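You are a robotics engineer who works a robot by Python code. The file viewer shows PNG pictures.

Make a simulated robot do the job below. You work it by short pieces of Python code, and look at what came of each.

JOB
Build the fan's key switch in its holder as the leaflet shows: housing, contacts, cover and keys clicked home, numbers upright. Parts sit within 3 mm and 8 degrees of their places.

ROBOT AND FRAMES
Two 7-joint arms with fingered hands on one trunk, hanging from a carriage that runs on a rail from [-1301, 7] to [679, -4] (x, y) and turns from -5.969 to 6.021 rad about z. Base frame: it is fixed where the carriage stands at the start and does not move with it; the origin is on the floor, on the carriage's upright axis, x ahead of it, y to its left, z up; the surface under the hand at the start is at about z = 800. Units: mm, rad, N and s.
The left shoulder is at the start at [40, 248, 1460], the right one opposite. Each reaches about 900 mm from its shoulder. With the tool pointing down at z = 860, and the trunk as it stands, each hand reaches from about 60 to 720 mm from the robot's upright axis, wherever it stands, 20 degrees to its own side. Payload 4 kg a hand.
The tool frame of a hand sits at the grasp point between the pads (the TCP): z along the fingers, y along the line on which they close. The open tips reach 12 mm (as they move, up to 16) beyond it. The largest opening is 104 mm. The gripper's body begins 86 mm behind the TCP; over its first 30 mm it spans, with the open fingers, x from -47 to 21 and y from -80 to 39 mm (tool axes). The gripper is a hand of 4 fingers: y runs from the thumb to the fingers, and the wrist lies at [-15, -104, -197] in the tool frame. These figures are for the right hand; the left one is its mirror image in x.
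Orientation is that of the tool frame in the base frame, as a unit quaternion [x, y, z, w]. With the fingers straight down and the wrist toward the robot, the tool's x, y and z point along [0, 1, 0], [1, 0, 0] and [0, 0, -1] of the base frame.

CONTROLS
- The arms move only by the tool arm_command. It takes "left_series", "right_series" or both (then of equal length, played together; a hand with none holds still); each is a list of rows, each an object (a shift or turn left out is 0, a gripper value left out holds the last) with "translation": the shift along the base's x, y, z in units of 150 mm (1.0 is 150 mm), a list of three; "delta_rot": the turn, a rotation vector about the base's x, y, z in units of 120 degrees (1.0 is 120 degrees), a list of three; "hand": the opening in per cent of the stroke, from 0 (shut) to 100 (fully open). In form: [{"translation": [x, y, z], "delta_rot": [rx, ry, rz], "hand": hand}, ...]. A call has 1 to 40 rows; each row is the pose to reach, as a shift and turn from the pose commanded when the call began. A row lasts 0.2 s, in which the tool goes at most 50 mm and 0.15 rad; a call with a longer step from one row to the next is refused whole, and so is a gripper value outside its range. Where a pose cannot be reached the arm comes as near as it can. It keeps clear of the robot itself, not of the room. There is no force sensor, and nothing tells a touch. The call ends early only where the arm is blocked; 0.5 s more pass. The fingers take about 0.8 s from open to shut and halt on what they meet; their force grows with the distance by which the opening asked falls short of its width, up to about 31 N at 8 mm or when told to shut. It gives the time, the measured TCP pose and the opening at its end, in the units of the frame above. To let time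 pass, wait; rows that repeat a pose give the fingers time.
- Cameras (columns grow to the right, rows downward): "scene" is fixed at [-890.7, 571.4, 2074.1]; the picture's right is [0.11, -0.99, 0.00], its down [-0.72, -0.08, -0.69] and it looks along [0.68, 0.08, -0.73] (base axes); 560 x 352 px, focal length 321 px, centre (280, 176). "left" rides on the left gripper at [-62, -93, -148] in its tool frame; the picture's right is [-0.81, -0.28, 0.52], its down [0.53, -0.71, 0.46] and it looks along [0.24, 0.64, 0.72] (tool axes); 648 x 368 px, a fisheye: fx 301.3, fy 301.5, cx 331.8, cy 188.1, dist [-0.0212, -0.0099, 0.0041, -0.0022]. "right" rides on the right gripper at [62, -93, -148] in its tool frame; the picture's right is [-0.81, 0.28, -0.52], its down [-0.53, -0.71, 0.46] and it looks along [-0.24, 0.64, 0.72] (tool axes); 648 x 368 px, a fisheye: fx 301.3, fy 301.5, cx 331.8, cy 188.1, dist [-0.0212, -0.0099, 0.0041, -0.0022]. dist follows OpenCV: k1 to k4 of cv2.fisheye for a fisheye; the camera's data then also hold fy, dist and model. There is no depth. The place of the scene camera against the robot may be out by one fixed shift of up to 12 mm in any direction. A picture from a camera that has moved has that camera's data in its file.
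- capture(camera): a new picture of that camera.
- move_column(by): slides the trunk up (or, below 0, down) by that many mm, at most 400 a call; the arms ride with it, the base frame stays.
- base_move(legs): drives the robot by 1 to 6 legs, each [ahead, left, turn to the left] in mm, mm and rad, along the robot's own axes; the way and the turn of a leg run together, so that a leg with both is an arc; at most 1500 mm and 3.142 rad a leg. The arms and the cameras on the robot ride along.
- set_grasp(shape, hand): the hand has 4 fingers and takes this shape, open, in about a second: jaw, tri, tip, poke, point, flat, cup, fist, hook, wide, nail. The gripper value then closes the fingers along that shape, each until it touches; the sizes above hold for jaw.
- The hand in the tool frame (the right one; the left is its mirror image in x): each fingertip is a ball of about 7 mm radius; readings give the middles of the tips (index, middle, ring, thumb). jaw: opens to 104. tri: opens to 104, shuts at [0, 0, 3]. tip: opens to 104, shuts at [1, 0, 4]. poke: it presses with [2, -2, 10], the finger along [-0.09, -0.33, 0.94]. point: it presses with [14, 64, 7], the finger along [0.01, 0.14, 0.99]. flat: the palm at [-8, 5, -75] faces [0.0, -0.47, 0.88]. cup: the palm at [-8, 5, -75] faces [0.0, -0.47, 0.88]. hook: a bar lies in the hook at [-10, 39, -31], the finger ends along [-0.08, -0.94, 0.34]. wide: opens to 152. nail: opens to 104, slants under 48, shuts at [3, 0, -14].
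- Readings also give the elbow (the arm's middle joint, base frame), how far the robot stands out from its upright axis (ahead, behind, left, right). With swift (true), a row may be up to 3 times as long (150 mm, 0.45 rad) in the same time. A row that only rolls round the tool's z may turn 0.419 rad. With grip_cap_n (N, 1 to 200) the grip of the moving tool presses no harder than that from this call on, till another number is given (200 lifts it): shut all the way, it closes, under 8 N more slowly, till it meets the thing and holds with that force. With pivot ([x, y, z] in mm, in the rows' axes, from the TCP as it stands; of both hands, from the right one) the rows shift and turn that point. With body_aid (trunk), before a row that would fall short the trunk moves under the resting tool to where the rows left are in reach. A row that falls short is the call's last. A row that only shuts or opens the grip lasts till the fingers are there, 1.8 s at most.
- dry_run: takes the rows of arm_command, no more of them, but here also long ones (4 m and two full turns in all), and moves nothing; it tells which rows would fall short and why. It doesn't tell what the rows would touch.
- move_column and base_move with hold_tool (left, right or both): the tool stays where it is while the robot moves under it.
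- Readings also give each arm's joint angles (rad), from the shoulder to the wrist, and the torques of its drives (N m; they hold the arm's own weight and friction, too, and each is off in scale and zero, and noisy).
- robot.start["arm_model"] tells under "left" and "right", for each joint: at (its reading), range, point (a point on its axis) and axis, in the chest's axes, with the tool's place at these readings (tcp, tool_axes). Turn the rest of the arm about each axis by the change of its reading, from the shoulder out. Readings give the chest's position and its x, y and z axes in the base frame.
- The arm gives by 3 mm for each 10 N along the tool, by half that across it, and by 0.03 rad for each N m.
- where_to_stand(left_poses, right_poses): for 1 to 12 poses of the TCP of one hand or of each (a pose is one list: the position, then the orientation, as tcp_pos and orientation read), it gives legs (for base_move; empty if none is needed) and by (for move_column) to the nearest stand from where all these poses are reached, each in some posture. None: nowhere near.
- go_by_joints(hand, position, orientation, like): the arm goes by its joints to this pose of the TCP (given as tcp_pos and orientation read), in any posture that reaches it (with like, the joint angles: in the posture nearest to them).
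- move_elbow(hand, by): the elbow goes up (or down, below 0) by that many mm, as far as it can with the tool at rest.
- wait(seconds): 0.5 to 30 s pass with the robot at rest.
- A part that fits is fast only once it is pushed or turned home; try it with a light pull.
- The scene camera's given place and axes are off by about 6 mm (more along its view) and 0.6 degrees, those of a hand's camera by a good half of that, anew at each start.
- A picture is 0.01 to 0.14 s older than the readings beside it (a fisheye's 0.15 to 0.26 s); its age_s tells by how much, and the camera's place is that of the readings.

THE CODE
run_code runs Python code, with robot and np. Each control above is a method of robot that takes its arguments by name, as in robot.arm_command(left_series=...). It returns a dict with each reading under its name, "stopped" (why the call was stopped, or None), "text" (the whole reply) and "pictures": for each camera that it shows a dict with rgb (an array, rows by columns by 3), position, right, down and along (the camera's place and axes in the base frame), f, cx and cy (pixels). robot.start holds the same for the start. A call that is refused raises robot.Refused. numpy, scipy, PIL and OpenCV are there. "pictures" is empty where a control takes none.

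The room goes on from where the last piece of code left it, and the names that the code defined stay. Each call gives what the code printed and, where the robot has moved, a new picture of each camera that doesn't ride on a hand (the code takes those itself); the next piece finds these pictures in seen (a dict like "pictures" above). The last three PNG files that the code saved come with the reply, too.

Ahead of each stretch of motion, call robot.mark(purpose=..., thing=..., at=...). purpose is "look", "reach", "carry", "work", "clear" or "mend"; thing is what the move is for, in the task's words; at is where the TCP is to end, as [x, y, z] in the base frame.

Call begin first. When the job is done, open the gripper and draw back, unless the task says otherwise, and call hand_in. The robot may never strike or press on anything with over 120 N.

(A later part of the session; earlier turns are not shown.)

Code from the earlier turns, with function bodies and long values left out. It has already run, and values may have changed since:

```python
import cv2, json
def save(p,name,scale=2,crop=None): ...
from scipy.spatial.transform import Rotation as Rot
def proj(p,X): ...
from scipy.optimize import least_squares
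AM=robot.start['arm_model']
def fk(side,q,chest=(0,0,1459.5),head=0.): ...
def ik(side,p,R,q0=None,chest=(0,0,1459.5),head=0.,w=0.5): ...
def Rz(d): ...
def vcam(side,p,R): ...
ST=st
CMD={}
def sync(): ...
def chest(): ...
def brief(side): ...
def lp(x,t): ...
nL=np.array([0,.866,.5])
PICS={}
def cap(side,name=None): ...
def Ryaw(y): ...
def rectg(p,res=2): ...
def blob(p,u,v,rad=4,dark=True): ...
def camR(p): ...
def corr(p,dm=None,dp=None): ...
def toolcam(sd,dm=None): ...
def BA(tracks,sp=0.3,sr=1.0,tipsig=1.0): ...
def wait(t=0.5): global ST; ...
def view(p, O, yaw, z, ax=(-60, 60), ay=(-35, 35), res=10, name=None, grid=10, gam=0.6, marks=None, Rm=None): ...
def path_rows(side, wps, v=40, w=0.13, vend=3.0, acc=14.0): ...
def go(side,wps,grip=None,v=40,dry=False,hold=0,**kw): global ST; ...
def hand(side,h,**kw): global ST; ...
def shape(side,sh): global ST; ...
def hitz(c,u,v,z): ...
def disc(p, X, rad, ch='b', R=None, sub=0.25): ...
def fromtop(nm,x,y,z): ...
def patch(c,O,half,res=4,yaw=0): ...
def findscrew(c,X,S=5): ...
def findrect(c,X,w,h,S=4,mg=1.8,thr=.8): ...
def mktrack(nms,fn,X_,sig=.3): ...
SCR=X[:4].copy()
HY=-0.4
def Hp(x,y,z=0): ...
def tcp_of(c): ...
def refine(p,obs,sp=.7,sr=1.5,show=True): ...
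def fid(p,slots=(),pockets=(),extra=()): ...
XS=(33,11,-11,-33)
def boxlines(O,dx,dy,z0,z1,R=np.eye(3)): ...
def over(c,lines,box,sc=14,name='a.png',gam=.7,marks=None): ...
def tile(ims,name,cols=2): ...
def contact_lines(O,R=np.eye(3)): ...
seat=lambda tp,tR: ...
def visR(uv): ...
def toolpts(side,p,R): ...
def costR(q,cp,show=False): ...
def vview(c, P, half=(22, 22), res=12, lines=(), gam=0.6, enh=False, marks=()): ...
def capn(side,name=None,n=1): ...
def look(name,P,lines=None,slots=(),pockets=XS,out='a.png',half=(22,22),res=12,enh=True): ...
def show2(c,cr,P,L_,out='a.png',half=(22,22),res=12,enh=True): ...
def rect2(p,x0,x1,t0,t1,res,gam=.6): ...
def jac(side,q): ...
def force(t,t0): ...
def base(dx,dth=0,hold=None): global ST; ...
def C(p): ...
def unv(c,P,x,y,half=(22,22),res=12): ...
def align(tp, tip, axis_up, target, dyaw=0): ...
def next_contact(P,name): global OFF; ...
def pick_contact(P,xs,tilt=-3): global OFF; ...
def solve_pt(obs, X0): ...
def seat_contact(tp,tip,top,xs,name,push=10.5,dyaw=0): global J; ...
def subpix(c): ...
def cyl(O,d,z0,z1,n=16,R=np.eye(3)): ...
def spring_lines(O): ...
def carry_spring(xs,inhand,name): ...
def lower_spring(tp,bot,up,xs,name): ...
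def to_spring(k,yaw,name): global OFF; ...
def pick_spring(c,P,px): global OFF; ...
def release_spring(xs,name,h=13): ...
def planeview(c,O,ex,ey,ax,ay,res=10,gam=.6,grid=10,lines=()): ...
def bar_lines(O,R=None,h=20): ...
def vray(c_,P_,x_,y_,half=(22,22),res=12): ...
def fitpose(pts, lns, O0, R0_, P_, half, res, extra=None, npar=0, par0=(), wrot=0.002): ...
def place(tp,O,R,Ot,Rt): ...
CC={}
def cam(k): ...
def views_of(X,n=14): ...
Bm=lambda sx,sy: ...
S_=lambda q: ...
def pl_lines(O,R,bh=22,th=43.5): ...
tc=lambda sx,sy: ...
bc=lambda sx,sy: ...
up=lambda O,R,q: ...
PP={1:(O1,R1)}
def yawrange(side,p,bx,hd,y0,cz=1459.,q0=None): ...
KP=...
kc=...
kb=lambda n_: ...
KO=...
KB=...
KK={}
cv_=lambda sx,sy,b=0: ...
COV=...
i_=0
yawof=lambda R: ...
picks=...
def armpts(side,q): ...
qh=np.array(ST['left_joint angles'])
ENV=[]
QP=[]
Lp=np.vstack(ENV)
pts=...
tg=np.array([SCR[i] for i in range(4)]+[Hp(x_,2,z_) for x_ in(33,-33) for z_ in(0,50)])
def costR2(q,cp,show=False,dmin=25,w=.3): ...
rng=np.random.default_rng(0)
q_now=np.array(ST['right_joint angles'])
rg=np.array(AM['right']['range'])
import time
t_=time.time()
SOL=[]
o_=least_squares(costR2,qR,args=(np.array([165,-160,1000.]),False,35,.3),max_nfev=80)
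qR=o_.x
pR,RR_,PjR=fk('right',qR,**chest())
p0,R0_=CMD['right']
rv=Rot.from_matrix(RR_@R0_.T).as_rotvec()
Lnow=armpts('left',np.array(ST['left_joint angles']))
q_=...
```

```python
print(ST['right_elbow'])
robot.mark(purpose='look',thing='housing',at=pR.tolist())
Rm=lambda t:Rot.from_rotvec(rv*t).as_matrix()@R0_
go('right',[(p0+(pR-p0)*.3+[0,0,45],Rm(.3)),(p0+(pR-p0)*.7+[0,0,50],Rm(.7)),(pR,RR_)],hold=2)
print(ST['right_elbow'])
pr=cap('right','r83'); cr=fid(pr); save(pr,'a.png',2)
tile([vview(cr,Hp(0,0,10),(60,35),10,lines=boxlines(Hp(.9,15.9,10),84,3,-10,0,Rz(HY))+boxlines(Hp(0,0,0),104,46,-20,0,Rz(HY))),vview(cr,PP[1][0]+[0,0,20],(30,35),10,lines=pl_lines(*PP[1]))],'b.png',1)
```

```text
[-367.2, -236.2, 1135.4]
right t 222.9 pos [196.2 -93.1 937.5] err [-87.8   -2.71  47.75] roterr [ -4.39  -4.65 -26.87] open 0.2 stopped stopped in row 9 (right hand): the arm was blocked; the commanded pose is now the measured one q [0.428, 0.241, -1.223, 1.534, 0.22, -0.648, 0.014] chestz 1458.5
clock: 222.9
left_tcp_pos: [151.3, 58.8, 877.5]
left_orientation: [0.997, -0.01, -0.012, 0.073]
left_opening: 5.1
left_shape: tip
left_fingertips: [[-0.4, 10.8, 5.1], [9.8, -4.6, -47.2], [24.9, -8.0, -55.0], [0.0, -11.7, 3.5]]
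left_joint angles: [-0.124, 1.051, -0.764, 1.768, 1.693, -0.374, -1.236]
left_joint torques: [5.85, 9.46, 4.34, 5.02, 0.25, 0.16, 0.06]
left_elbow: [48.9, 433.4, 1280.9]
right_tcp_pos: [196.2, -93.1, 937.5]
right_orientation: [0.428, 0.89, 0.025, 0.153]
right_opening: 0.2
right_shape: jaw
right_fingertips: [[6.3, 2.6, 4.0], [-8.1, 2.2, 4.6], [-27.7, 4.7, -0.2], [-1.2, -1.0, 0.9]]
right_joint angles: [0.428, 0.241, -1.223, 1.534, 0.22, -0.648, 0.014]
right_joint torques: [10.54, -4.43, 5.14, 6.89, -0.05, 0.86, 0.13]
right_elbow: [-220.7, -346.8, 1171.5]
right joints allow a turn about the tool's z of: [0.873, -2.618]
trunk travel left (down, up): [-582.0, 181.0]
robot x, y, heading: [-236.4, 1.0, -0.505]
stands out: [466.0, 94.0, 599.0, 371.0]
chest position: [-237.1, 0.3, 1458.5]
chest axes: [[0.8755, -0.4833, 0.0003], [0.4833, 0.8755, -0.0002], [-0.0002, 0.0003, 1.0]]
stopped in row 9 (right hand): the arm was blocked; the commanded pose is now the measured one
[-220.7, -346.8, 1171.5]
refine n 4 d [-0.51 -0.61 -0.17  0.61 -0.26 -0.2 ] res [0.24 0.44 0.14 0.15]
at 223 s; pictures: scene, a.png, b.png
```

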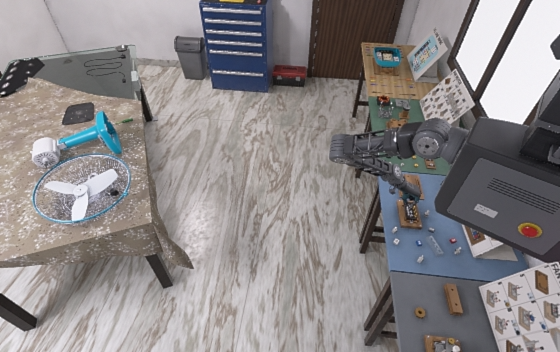

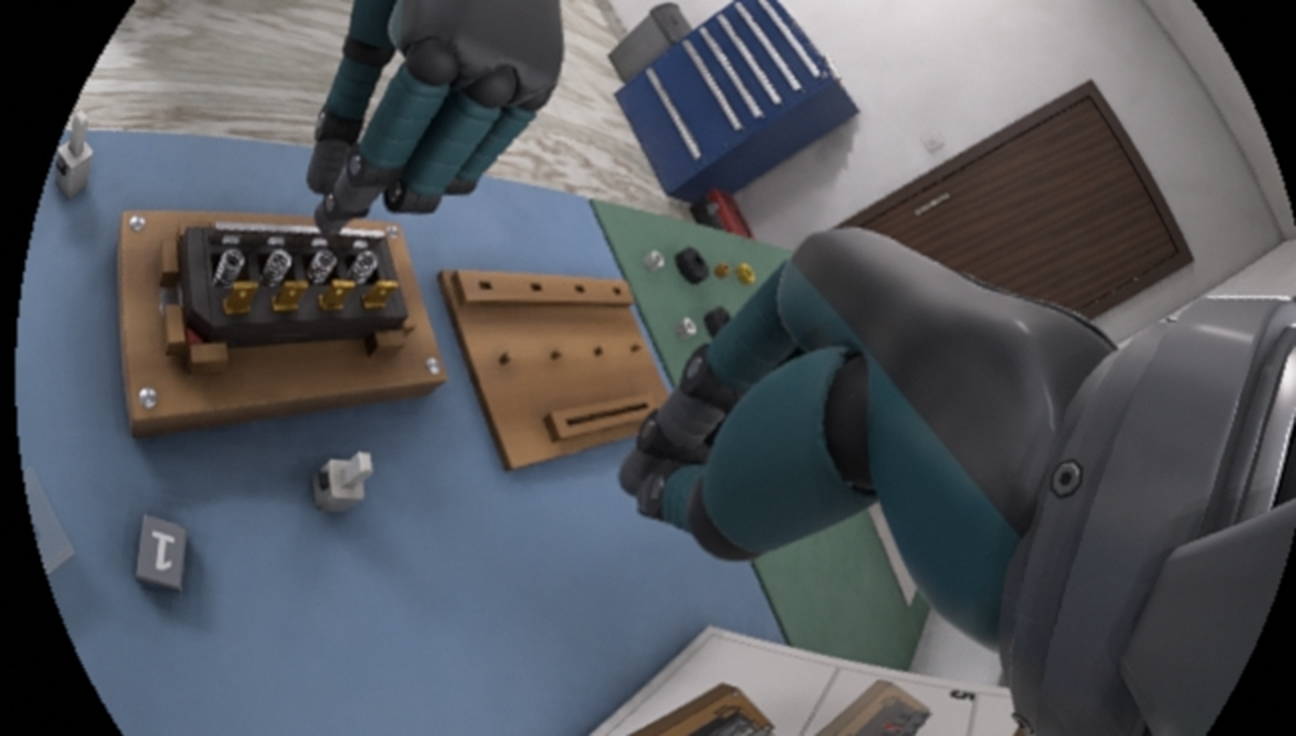

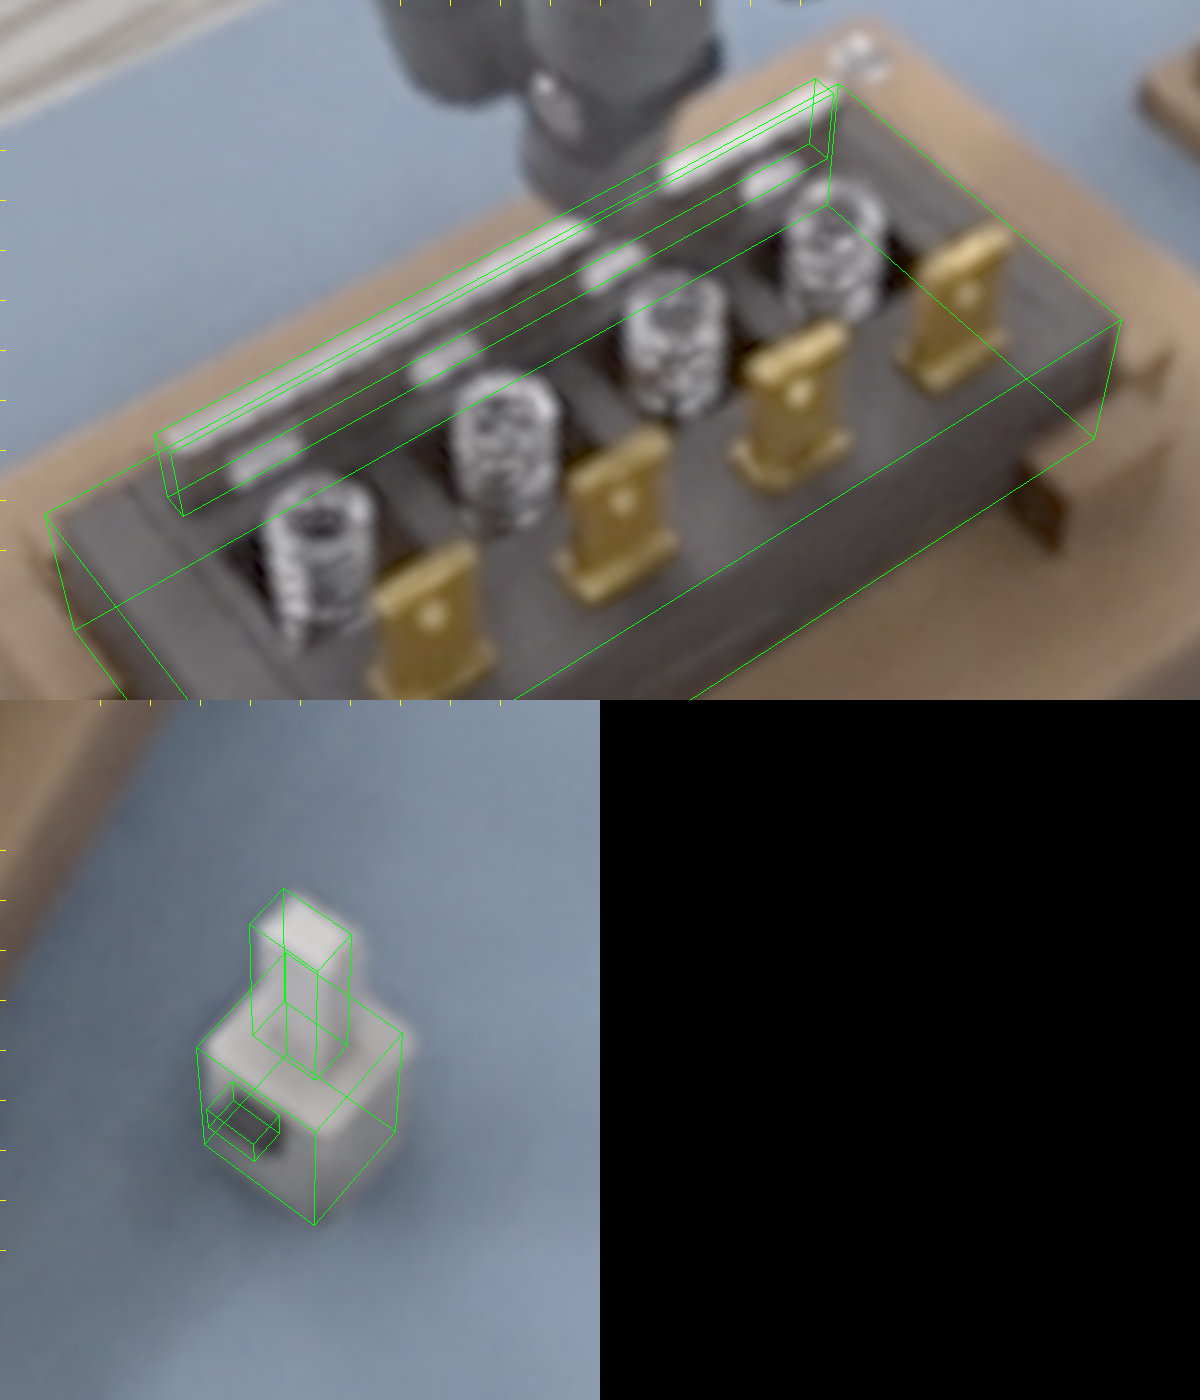

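```python
sync(); print(CMD)
pl=cap('left','l83'); save(pl,'a.png',2)
sc=robot.capture(camera='scene')['pictures']['scene']; save(sc,'b.png',4,crop=(330,20,560,352))
tile([rect2(cam(k_),-60,370,-10,310,2) for k_ in ['l82','l83']],'c.png',2)
q_=np.array(ST['right_joint angles']); print(fk('right',q_,**chest())[2])
```

```text
{'left': (array([151.3,  58.8, 877.5]), array([[ 1.  , -0.02, -0.03],
       [-0.02, -0.99, -0.15],
       [-0.02,  0.15, -0.99]])), 'right': (array([196.2, -93.1, 937.5]), array([[-0.59,  0.75,  0.29],
       [ 0.77,  0.63, -0.09],
       [-0.25,  0.18, -0.95]]))}
[[-287.49 -173.52 1458.5 ]
 [-322.22 -236.36 1458.5 ]
 [-299.13 -275.68 1372.56]
 [-220.77 -348.86 1169.91]
 [-124.09 -295.67 1132.12]
 [  67.79 -155.03 1109.42]
 [ 105.69 -138.02 1073.29]]
at 223 s; pictures: a.png, b.png, c.png
```

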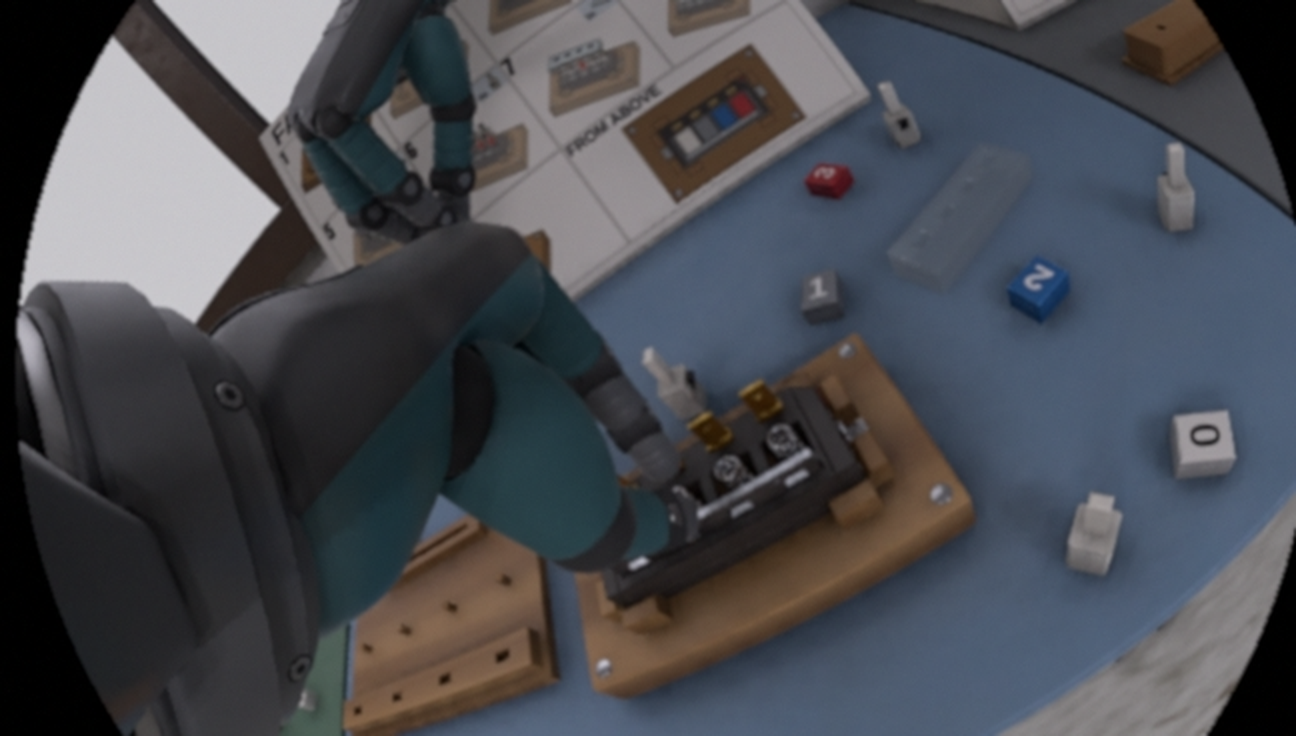

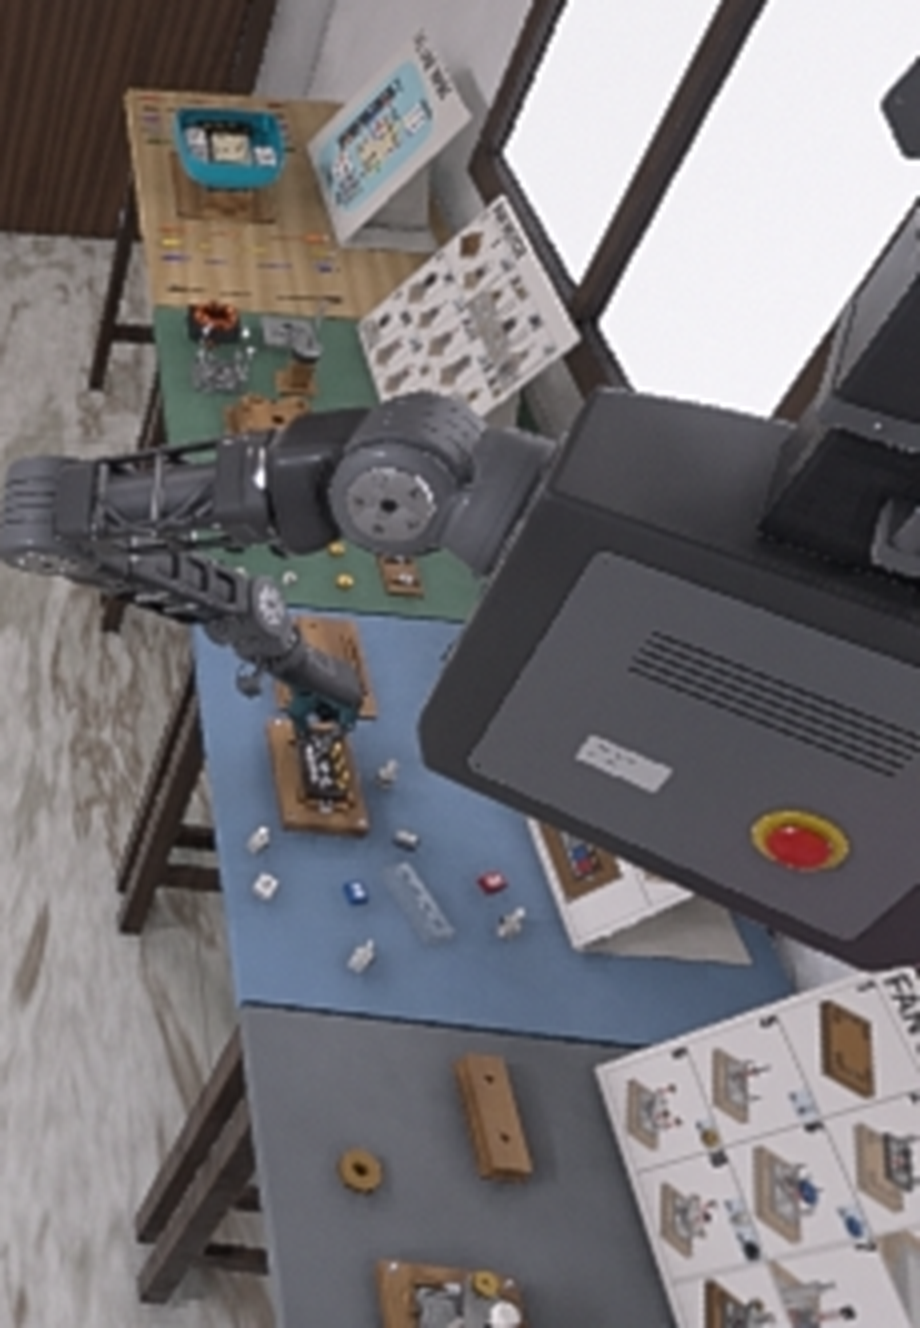

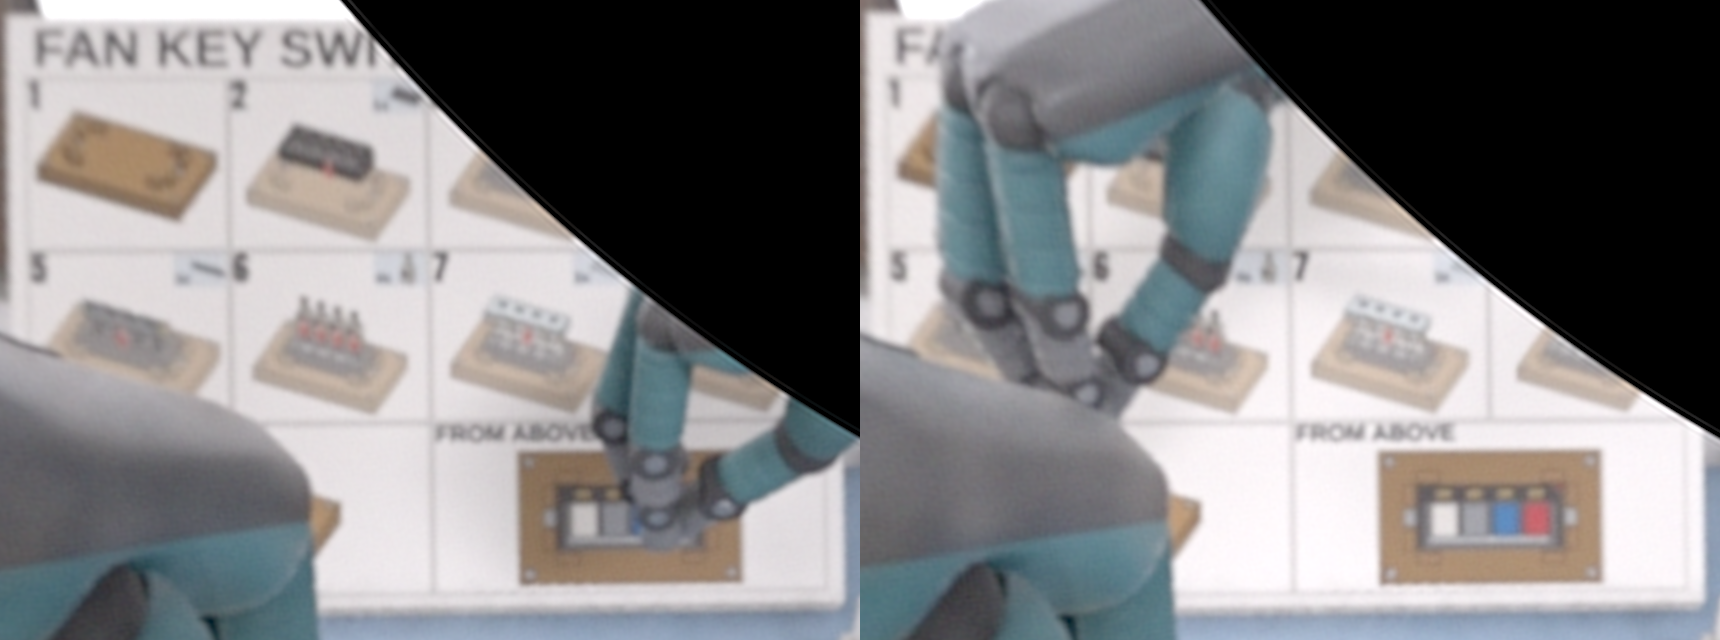

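```python
def hit_s(u_,v_,z_):
    d_=np.array(sc['along'])+np.array(sc['right'])*(u_-sc['cx'])/sc['f']+np.array(sc['down'])*(v_-sc['cy'])/sc['f']; o=np.array(sc['position']); return o+d_*(z_-o[2])/d_[2]
print('table rear',hit_s(330+792/4,20+985/4,800),hit_s(330+530/4,20+450/4,800),'front',hit_s(330+243/4,20+1000/4,800))
q0=np.array(ST['right_joint angles'])
for t in np.linspace(0,1,9):
    q_=q0+(qR-q0)*t; p_,R_,Pj=fk('right',q_,**chest()); A=armpts('right',q_)
    dl=(np.linalg.norm(A[:,None,:3]-Lnow[None,:,:3],axis=2)-A[:,None,3]-Lnow[None,:,3]).min()
    dd=(A[:,:3]-lp(0,0))@nL-A[:,3]; dd=np.maximum(dd,A[:,2]-A[:,3]-1070); dd=np.maximum(dd,-60-A[:,0]-A[:,3])
    print(round(t,2),p_.round(),'elbow',Pj[3].round(),'wrist',Pj[5].round(),'dl %.0f leaf %.0f z %.0f'%(dl,dd.min(),(A[:,2]-A[:,3]).min()))
# where the elbow would have been further on
q_=q0
for t in (.64,.7,.76,.82):
    p_=p0+(pR-p0)*t+[0,0,50*min(1,(1-t)/.3)]; q_,e_,Pj=ik('right',p_,Rm(t),q_,**chest()); print(t,p_.round(),Pj[3].round(),Pj[5].round())
```

```text
table rear [-107.19 -413.94  800.  ] [ 802.32 -380.97  800.  ] front [-192.54  175.61  800.  ]
0.0 [196. -95. 936.] elbow [-221. -349. 1170.] wrist [  68. -155. 1109.] dl 61 leaf 33 z 911
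0.12 [ 220. -115.  925.] elbow [-203. -337. 1172.] wrist [ 100. -169. 1106.] dl 81 leaf 36 z 900
0.25 [ 240. -131.  915.] elbow [-186. -324. 1175.] wrist [ 128. -183. 1102.] dl 99 leaf 40 z 890
0.38 [ 255. -140.  907.] elbow [-170. -311. 1180.] wrist [ 153. -195. 1099.] dl 113 leaf 45 z 882
0.5 [ 266. -144.  900.] elbow [-155. -298. 1186.] wrist [ 173. -206. 1094.] dl 120 leaf 51 z 875
0.62 [ 274. -140.  895.] elbow [-140. -285. 1193.] wrist [ 189. -213. 1088.] dl 122 leaf 58 z 870
0.75 [ 280. -130.  891.] elbow [-126. -271. 1201.] wrist [ 202. -217. 1081.] dl 118 leaf 62 z 866
0.88 [ 283. -113.  889.] elbow [-113. -258. 1209.] wrist [ 210. -217. 1073.] dl 108 leaf 59 z 864
1.0 [284. -90. 889.] elbow [-101. -244. 1219.] wrist [ 214. -211. 1064.] dl 93 leaf 59 z 864
0.64 [199. -96. 941.] [-217. -353. 1173.] [  72. -159. 1114.]
0.7 [213. -95. 941.] [-193. -362. 1187.] [  93. -169. 1115.]
0.76 [228. -94. 931.] [-168. -365. 1202.] [ 116. -179. 1105.]
0.82 [242. -93. 921.] [-144. -361. 1216.] [ 139. -189. 1095.]
at 223 s; pictures: none, as the robot has not moved
```

```python
robot.mark(purpose='mend',thing='right arm clear of the wall',at=pR.tolist())
ST=robot.go_by_joints(hand='right',position=pR.tolist(),orientation=Rot.from_matrix(RR_).as_quat().tolist(),like=qR.tolist())
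CMD['right']=(pR,RR_); brief('right'); print(ST['right_elbow'],ST['stopped'],ST['left_tcp_pos'],ST['chest position'])
pr=cap('right','r84'); cr=fid(pr); save(pr,'a.png',2)
tile([vview(cr,Hp(0,0,10),(60,35),10,lines=boxlines(Hp(.9,15.9,10),84,3,-10,0,Rz(HY))+boxlines(Hp(0,0,0),104,46,-20,0,Rz(HY))),vview(cr,PP[1][0]+[0,0,20],(30,35),10,lines=pl_lines(*PP[1]))],'b.png',1)
```

```text
right t 225.7 pos [283.5 -89.9 889.4] err [-0.5   0.49 -0.35] roterr [-0.13  0.13 -0.03] open 0.2 stopped None q [0.791, -0.145, -1.356, 0.569, 1.815, -0.621, -1.555] chestz 1458.3
[-83.8, -280.4, 1238.6] None [151.5, 59.3, 878.3] [-237.5, 0.6, 1458.3]
refine n 2 d [ 0.09  0.39  0.2   0.99  0.65 -2.59] res [0.39 0.42]
at 226 s; pictures: scene, a.png, b.png
```

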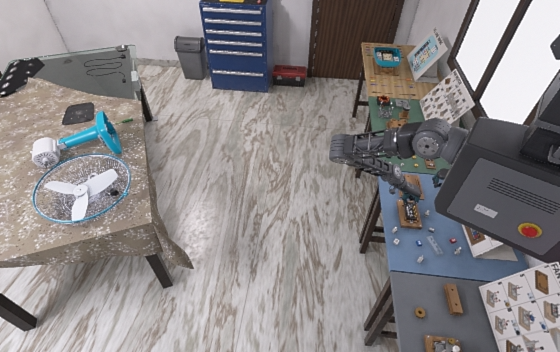

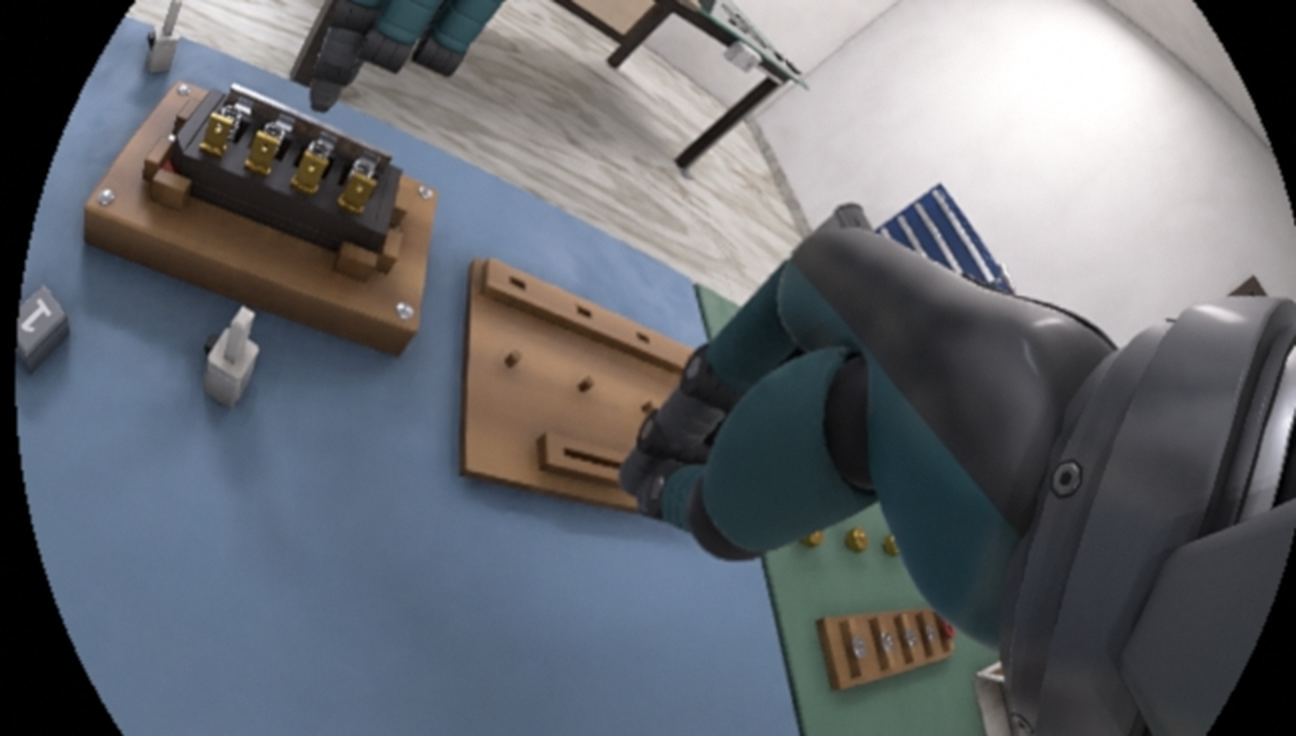

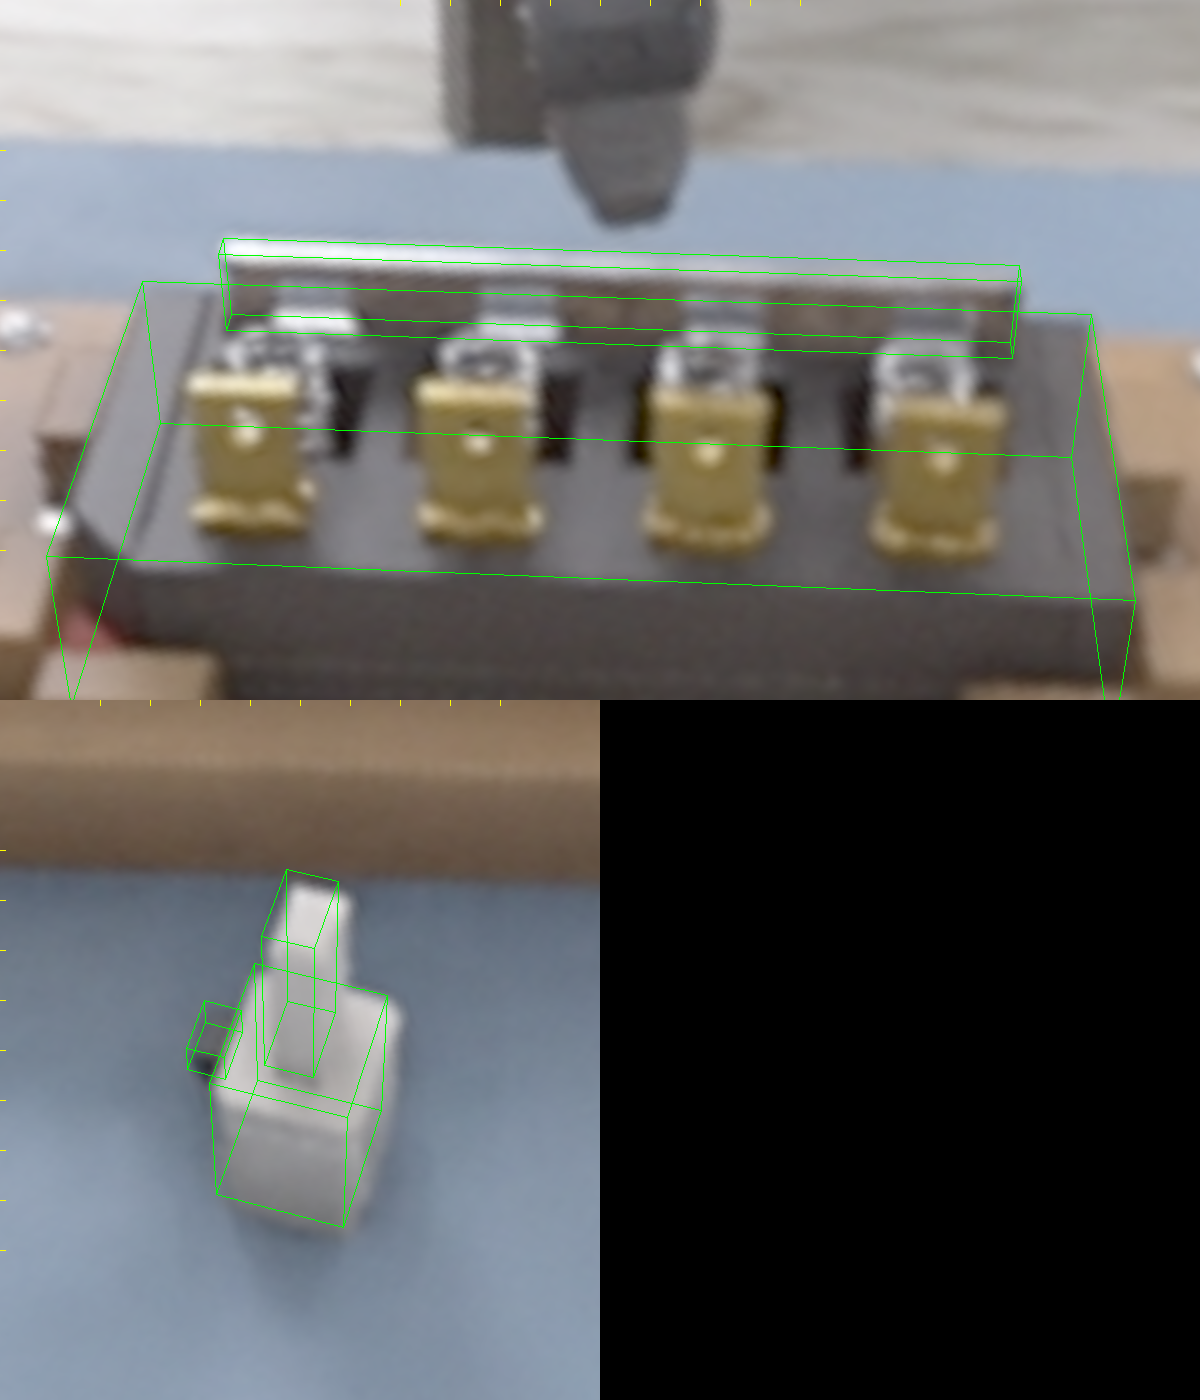

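```python
c0=corr(pr)
tile([view(c0,X_[:2],0,X_[2],(-10,10),(-10,10),18,grid=5) for X_ in SCR]+[view(cam('l83'),X_[:2],0,X_[2],(-10,10),(-10,10),18,grid=5) for X_ in SCR]+[view(cam('r83'),X_[:2],0,X_[2],(-10,10),(-10,10),18,grid=5) for X_ in SCR],'a.png',4)
print([findscrew(c0,X_) for X_ in SCR],[proj(c0,X_) for X_ in SCR])
```

```text
[None, array([201.83, 154.87]), None, array([52.42, 97.51])] [array([212.52,  96.39]), array([202.25, 155.02]), array([91.7 , 45.52]), array([52.37, 98.99])]
at 226 s; pictures: a.png
```

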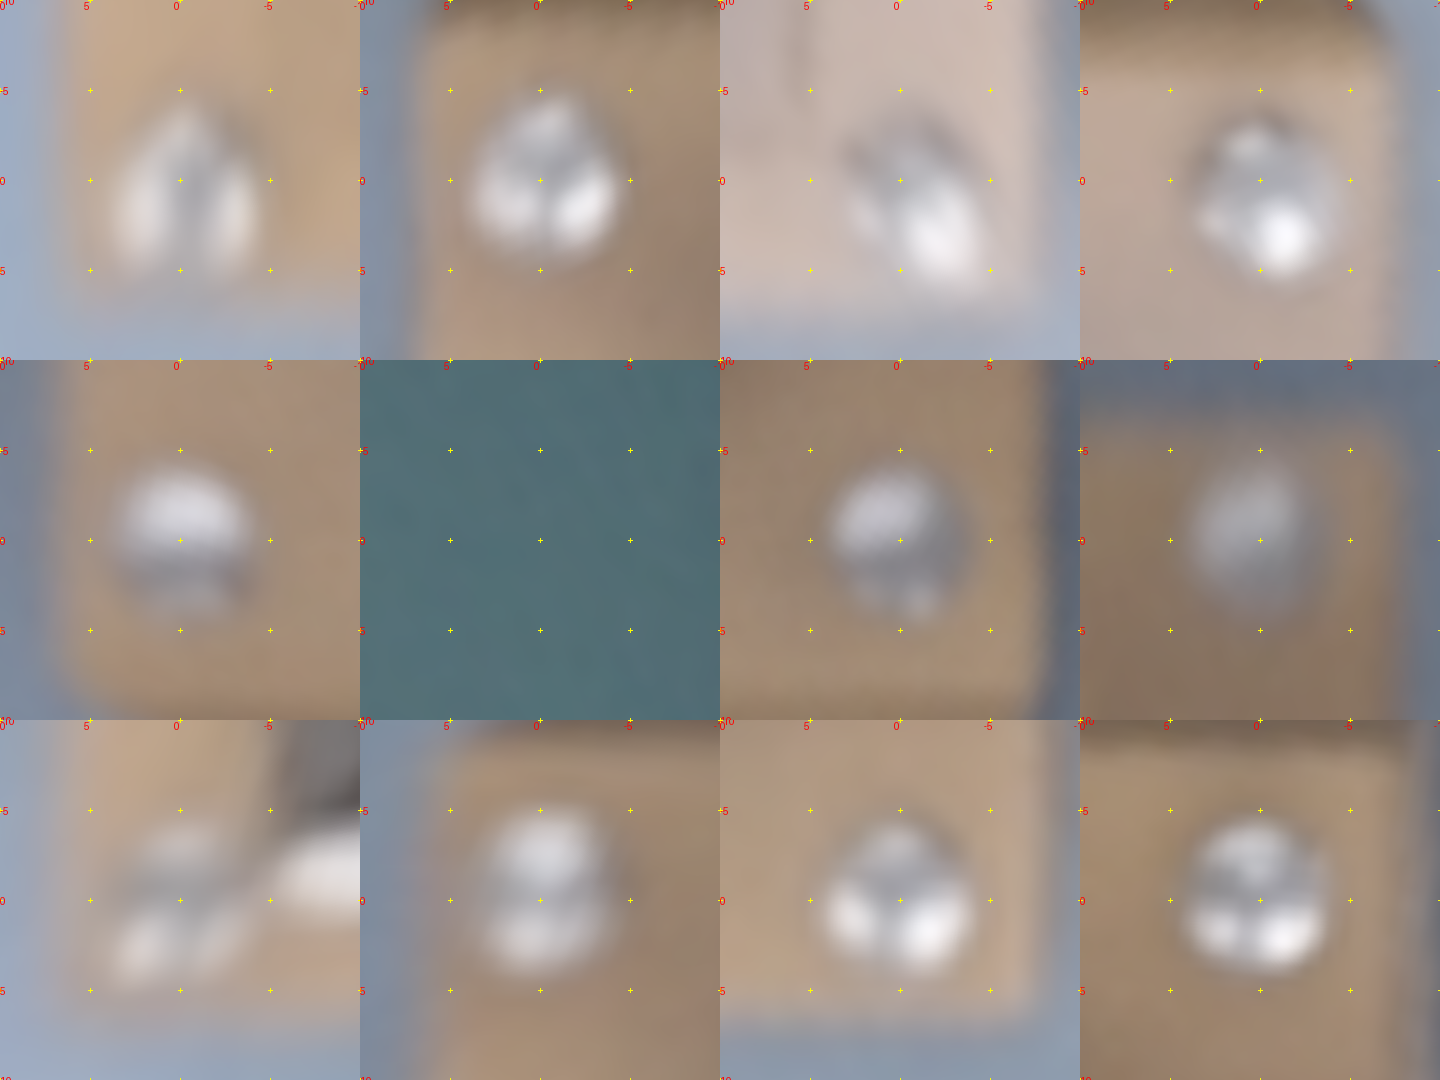

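```python
offs=[(-.3,.7),(-.2,0),(-.7,1.0),(-.4,.8)]
REF=PICS['r84']; REFUV=[proj(c0,SCR[i]+[*offs[i],0]) for i in range(4)]
cr=refine(REF,[(SCR[i],REFUV[i]) for i in range(4)],sp=1,sr=2)
def track(p,uv,ref=None,h=9,S=5,up=4):
    ref=REF if ref is None else ref
    def pt(img,hh):
        a=np.arange(-hh*up,hh*up+1)/up; U,V=np.meshgrid(uv[0]+a,uv[1]+a)
        return cv2.remap(img.astype(np.float32),U.astype(np.float32),V.astype(np.float32),cv2.INTER_CUBIC)
    o=subpix(cv2.matchTemplate(pt(p['rgb'],h+S),pt(ref['rgb'],h),cv2.TM_CCOEFF_NORMED))
    if o is None or o[2]<.85: return None
    return np.array(uv)+[o[0]/up-S,o[1]/up-S]
RPTS=[np.array(X_) for X_ in SCR]+[Hp(52,-23,-10),Hp(-33,-23,-14)]
RUV=[proj(cr,X_) for X_ in RPTS]
def fidR(p):
    obs=[(X_,track(p,uv)) for X_,uv in zip(RPTS,RUV)]; obs=[o for o in obs if o[1] is not None]
    q=dict(p)
    for k_ in('position','right','down','along'): q[k_]=REF[k_]
    f_=lambda d:np.r_[((proj(corr(q,dp=d),np.array([o[0] for o in obs]))-np.array([o[1] for o in obs]))/.15).ravel(),(d-DPR)/[.7,.7,.7,1,1,1]]
    o_=least_squares(f_,DPR,loss='soft_l1',f_scale=2); print('R n',len(obs),(o_.x-DPR).round(2),'res',np.abs(o_.fun[:-6]).max()*.15); return corr(q,dp=o_.x)
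DPR=least_squares(lambda d:(proj(corr(REF,dp=d),np.array(RPTS+[Hp(0,0,60),Hp(0,0,-40)]))-proj(cr,np.array(RPTS+[Hp(0,0,60),Hp(0,0,-40)]))).ravel(),np.zeros(6)).x; print(DPR)
def look(name,P,lines=None,out='a.png',half=(22,26),res=12,enh=False):
    p=cap('left',name); c=fid(p); tp,tR=tcp_of(c); print('tcp',tp,np.degrees(Rot.from_matrix(tR@CMD['left'][1].T).as_rotvec()),'cmd',CMD['left'][0])
    cr=fidR(cap('right',name+'r')); CC[name]=c; CC[name+'r']=cr; show2(c,cr,P,lines(tp,tR) if callable(lines) else (lines or []),out,half,res,enh)
    return c,tp,tR,cr
Ls=boxlines(Hp(.9,15.9,10),84,3,-10,0,Rz(HY))+sum([boxlines(Hp(x_,-16,16),10,2,-14,0,Rz(HY))+boxlines(Hp(x_,2.1,0),16.2,15.2,0,0,Rz(HY)) for x_ in XS],[])
c,tp,tR,cr=look('l85',Hp(0,0,8),Ls,half=(48,24),res=9)
tile([vview(cr,Hp(0,0,8),(50,24),14,lines=Ls),vview(cam('r83'),Hp(0,0,8),(50,30),14,lines=Ls)],'a.png',1)
```

```text
refine n 4 d [-0.06  0.15  0.17  0.    0.82 -1.62] res [0.14 0.34 0.11 0.2 ]
[-0.06  0.15  0.17  0.    0.82 -1.62]
refine n 3 d [-0.33  0.52  0.41 -0.63 -0.3   0.77] res [0.07 0.05 0.19]
tcp [151.95  60.33 878.2 ] [-0.01 -0.1  -0.11] cmd [151.3  58.8 877.5]
R n 6 [-0.01  0.    0.   -0.01  0.    0.01] res 0.012353119821540304
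at 226 s; pictures: a.png
```

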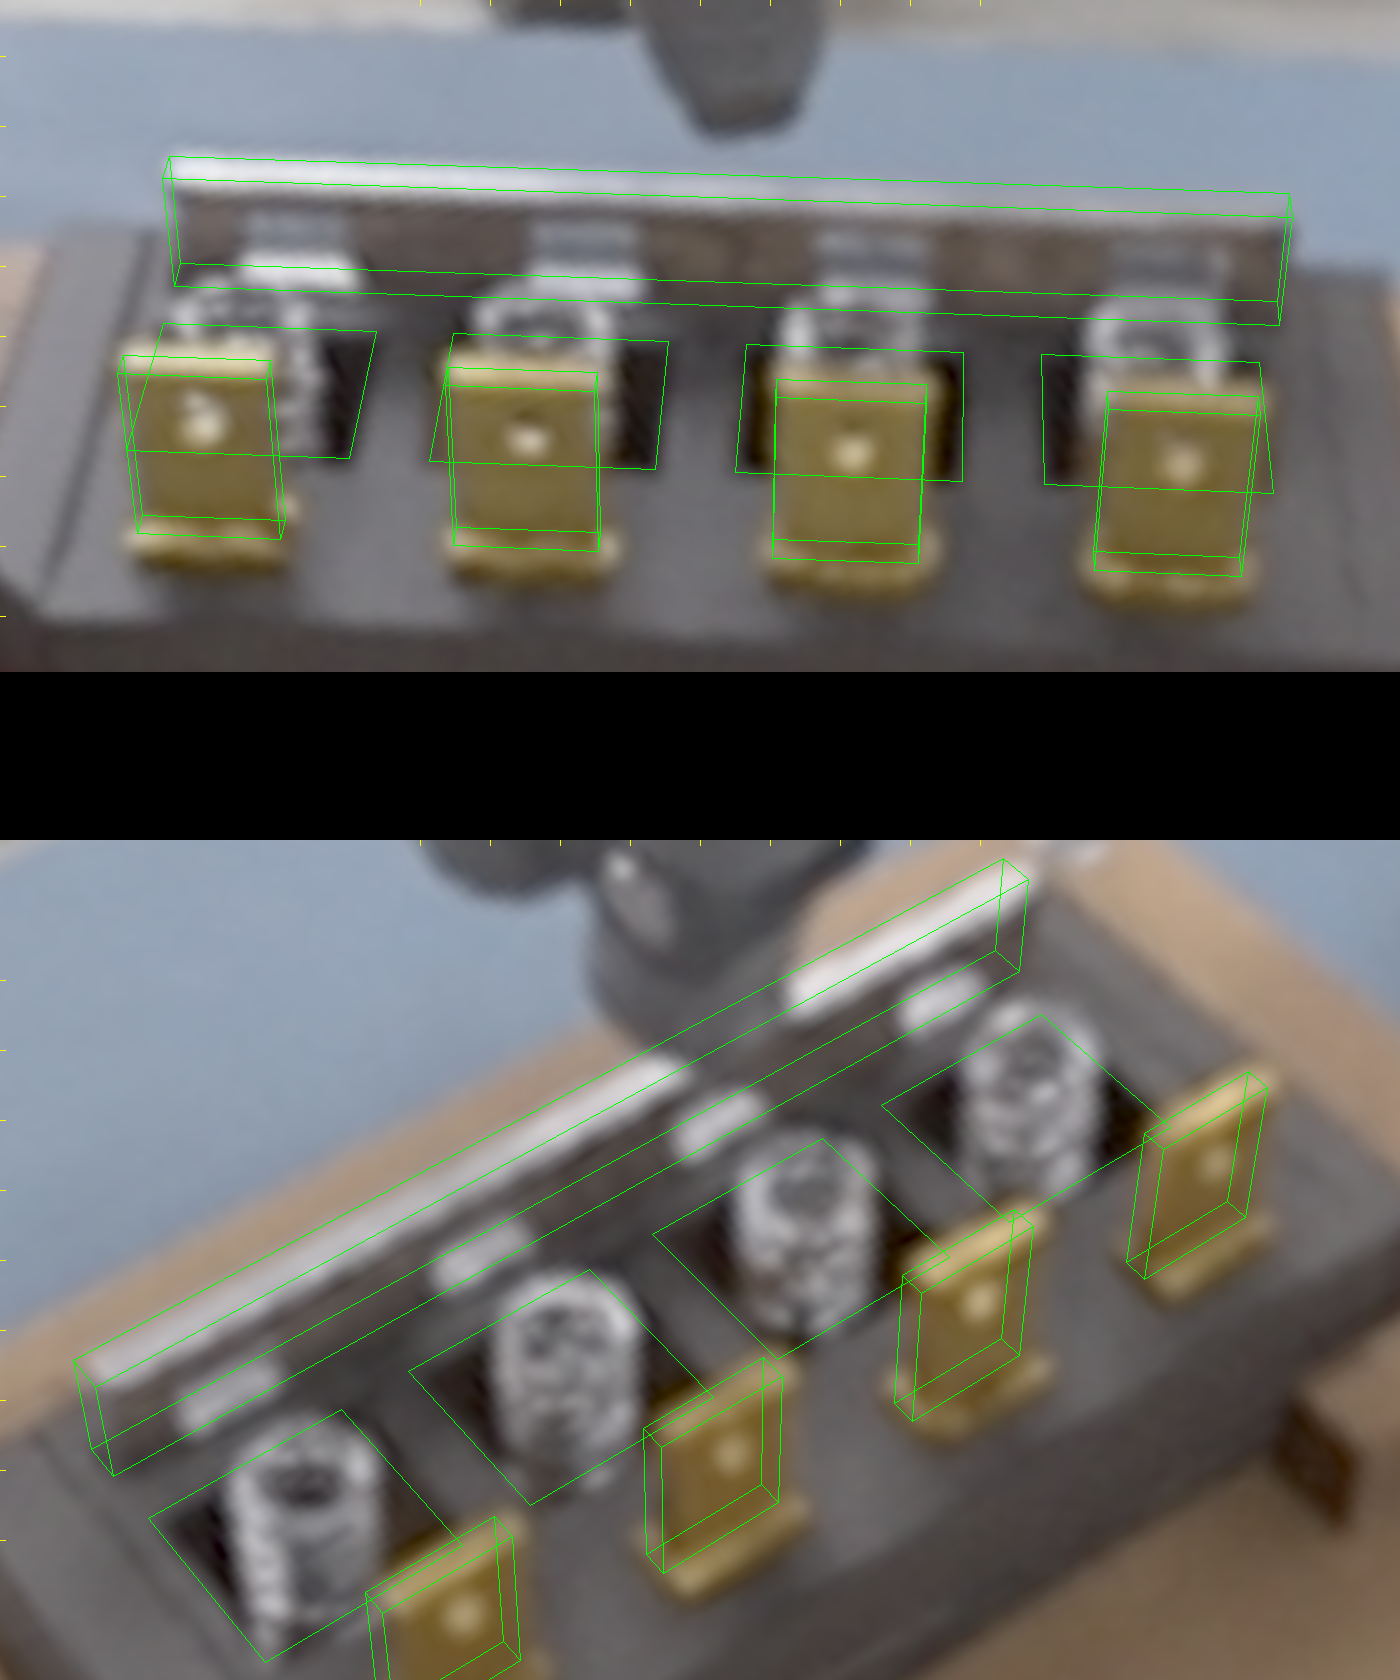

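```python
OFF=np.array([-1.3,-.5,.5])
O_=np.array([156.2,-41.4,800.]); yw=yawof(PP[1][1])-90
robot.mark(purpose='reach',thing='plunger',at=[O_[0],O_[1],842.5])
go('left',[((152,45,895),Ryaw(-80),20),(C([O_[0],O_[1]+15,893]),Ryaw(yw-10)),(C([O_[0],O_[1],864]),Ryaw(yw),20,20)],hold=3); print(ST['left_fingertips'],ST['left_elbow'])
def tiplines(tp,tR,dz=0):
    out=[]
    for i in (0,3):
        X_=tp+tR@np.array(ST['left_fingertips'][i])+[0,0,dz]; out+=cyl(X_,14,0,0)
    return out
c,tp,tR,cr=look('l86',O_+[0,0,30],lambda tp,tR:pl_lines(O_,PP[1][1])+tiplines(tp,tR),half=(26,32),res=10)
```

```text
left t 229.3 pos [158.6 -41.1 865.1] err [ 1.1 -0.2  1.6] roterr [0.09 0.07 0.12] open 21.7 stopped None q [-0.37, 0.141, -0.394, 1.803, -0.506, -0.941, 0.878] chestz 1458.3
[[-0.2, 16.8, 4.2], [8.3, -4.1, -46.7], [24.9, -8.0, -55.0], [-0.3, -18.4, 2.8]] [-146.0, 270.3, 1146.5]
tcp [157.7  -40.31 864.76] [ 0.07 -0.01  0.22] cmd [157.5 -40.9 863.5]
R n 1 [-0.03 -0.25 -0.16  0.09 -0.07  0.1 ] res 0.010023436118430597
at 229 s; pictures: scene, a.png
```

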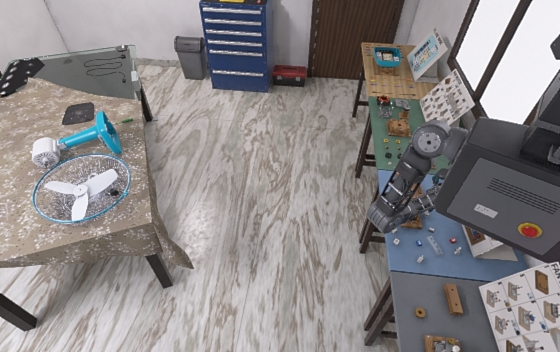

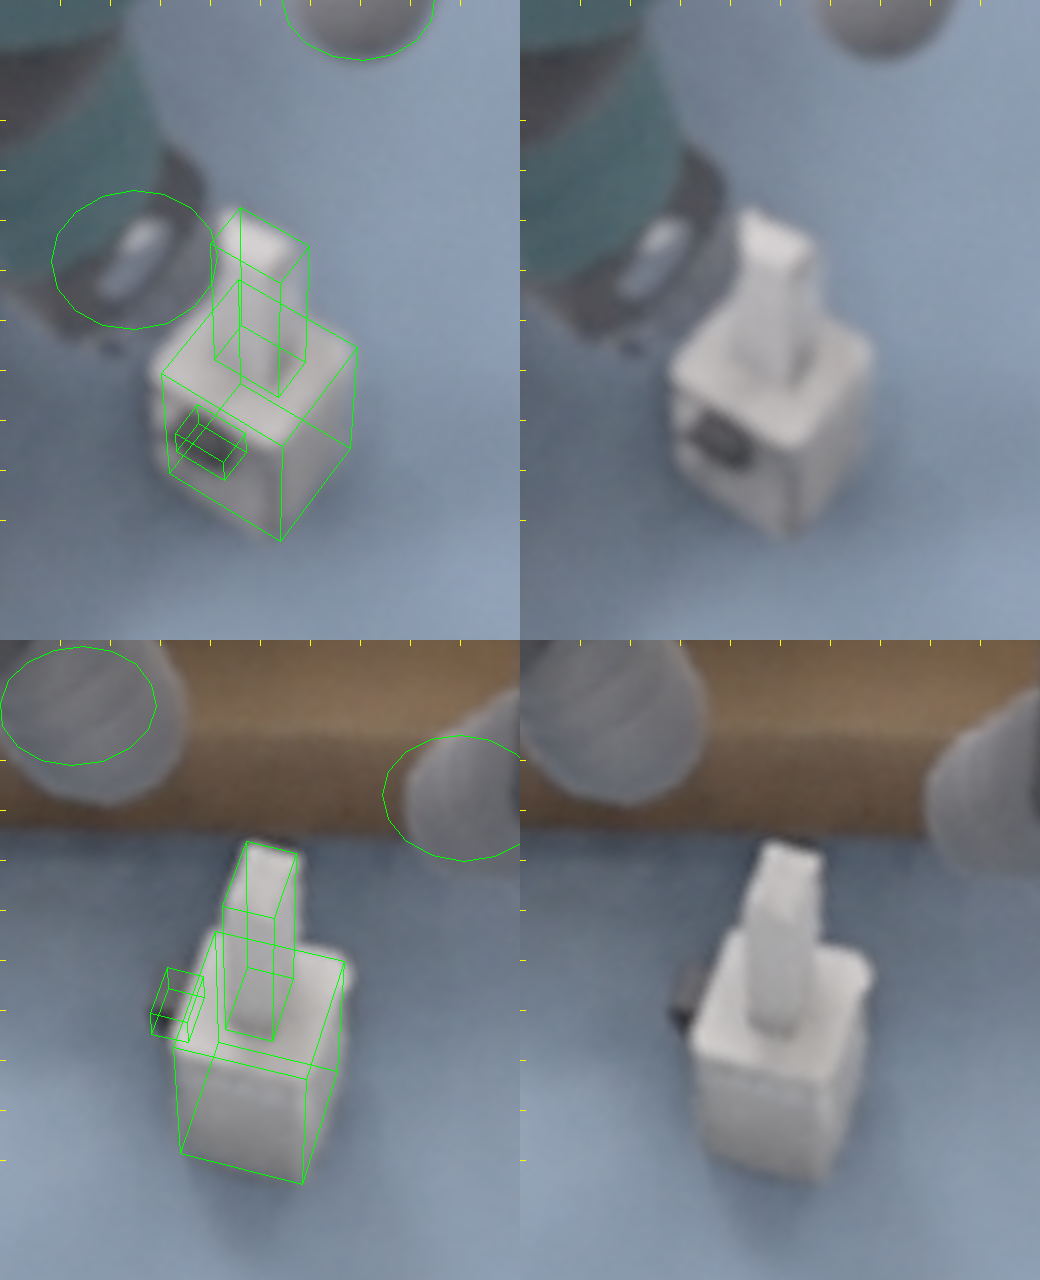

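```python
P=O_+[0,0,30]; tps=[]
for i,(x_,y_) in ((3,(109,726-640)),(0,(484,796-640))):
    X0=tp+tR@np.array(ST['left_fingertips'][i]); uvl=proj(c,X0); uvr=unv(cr,P,x_,y_,(26,32),10)
    o_=least_squares(lambda X_:np.r_[proj(c,X_)-uvl,proj(cr,X_)-uvr],X0); print(X0,o_.x,o_.fun); tps.append(o_.x)
print(np.mean(tps,0), tR.T@(np.mean(tps,0)-tp))
save(PICS['l86'],'a.png',2); save(PICS['l86r'],'b.png',2)
```

```text
[139.77 -36.19 861.96] [142.24 -34.98 857.78] [ 0.02  0.    0.02 -0.01]
[173.97 -44.53 860.56] [175.7  -43.74 859.13] [-0.87 -0.1  -0.65  0.51]
[158.97 -39.36 858.45] [1.22 1.   6.31]
at 229 s; pictures: a.png, b.png
```

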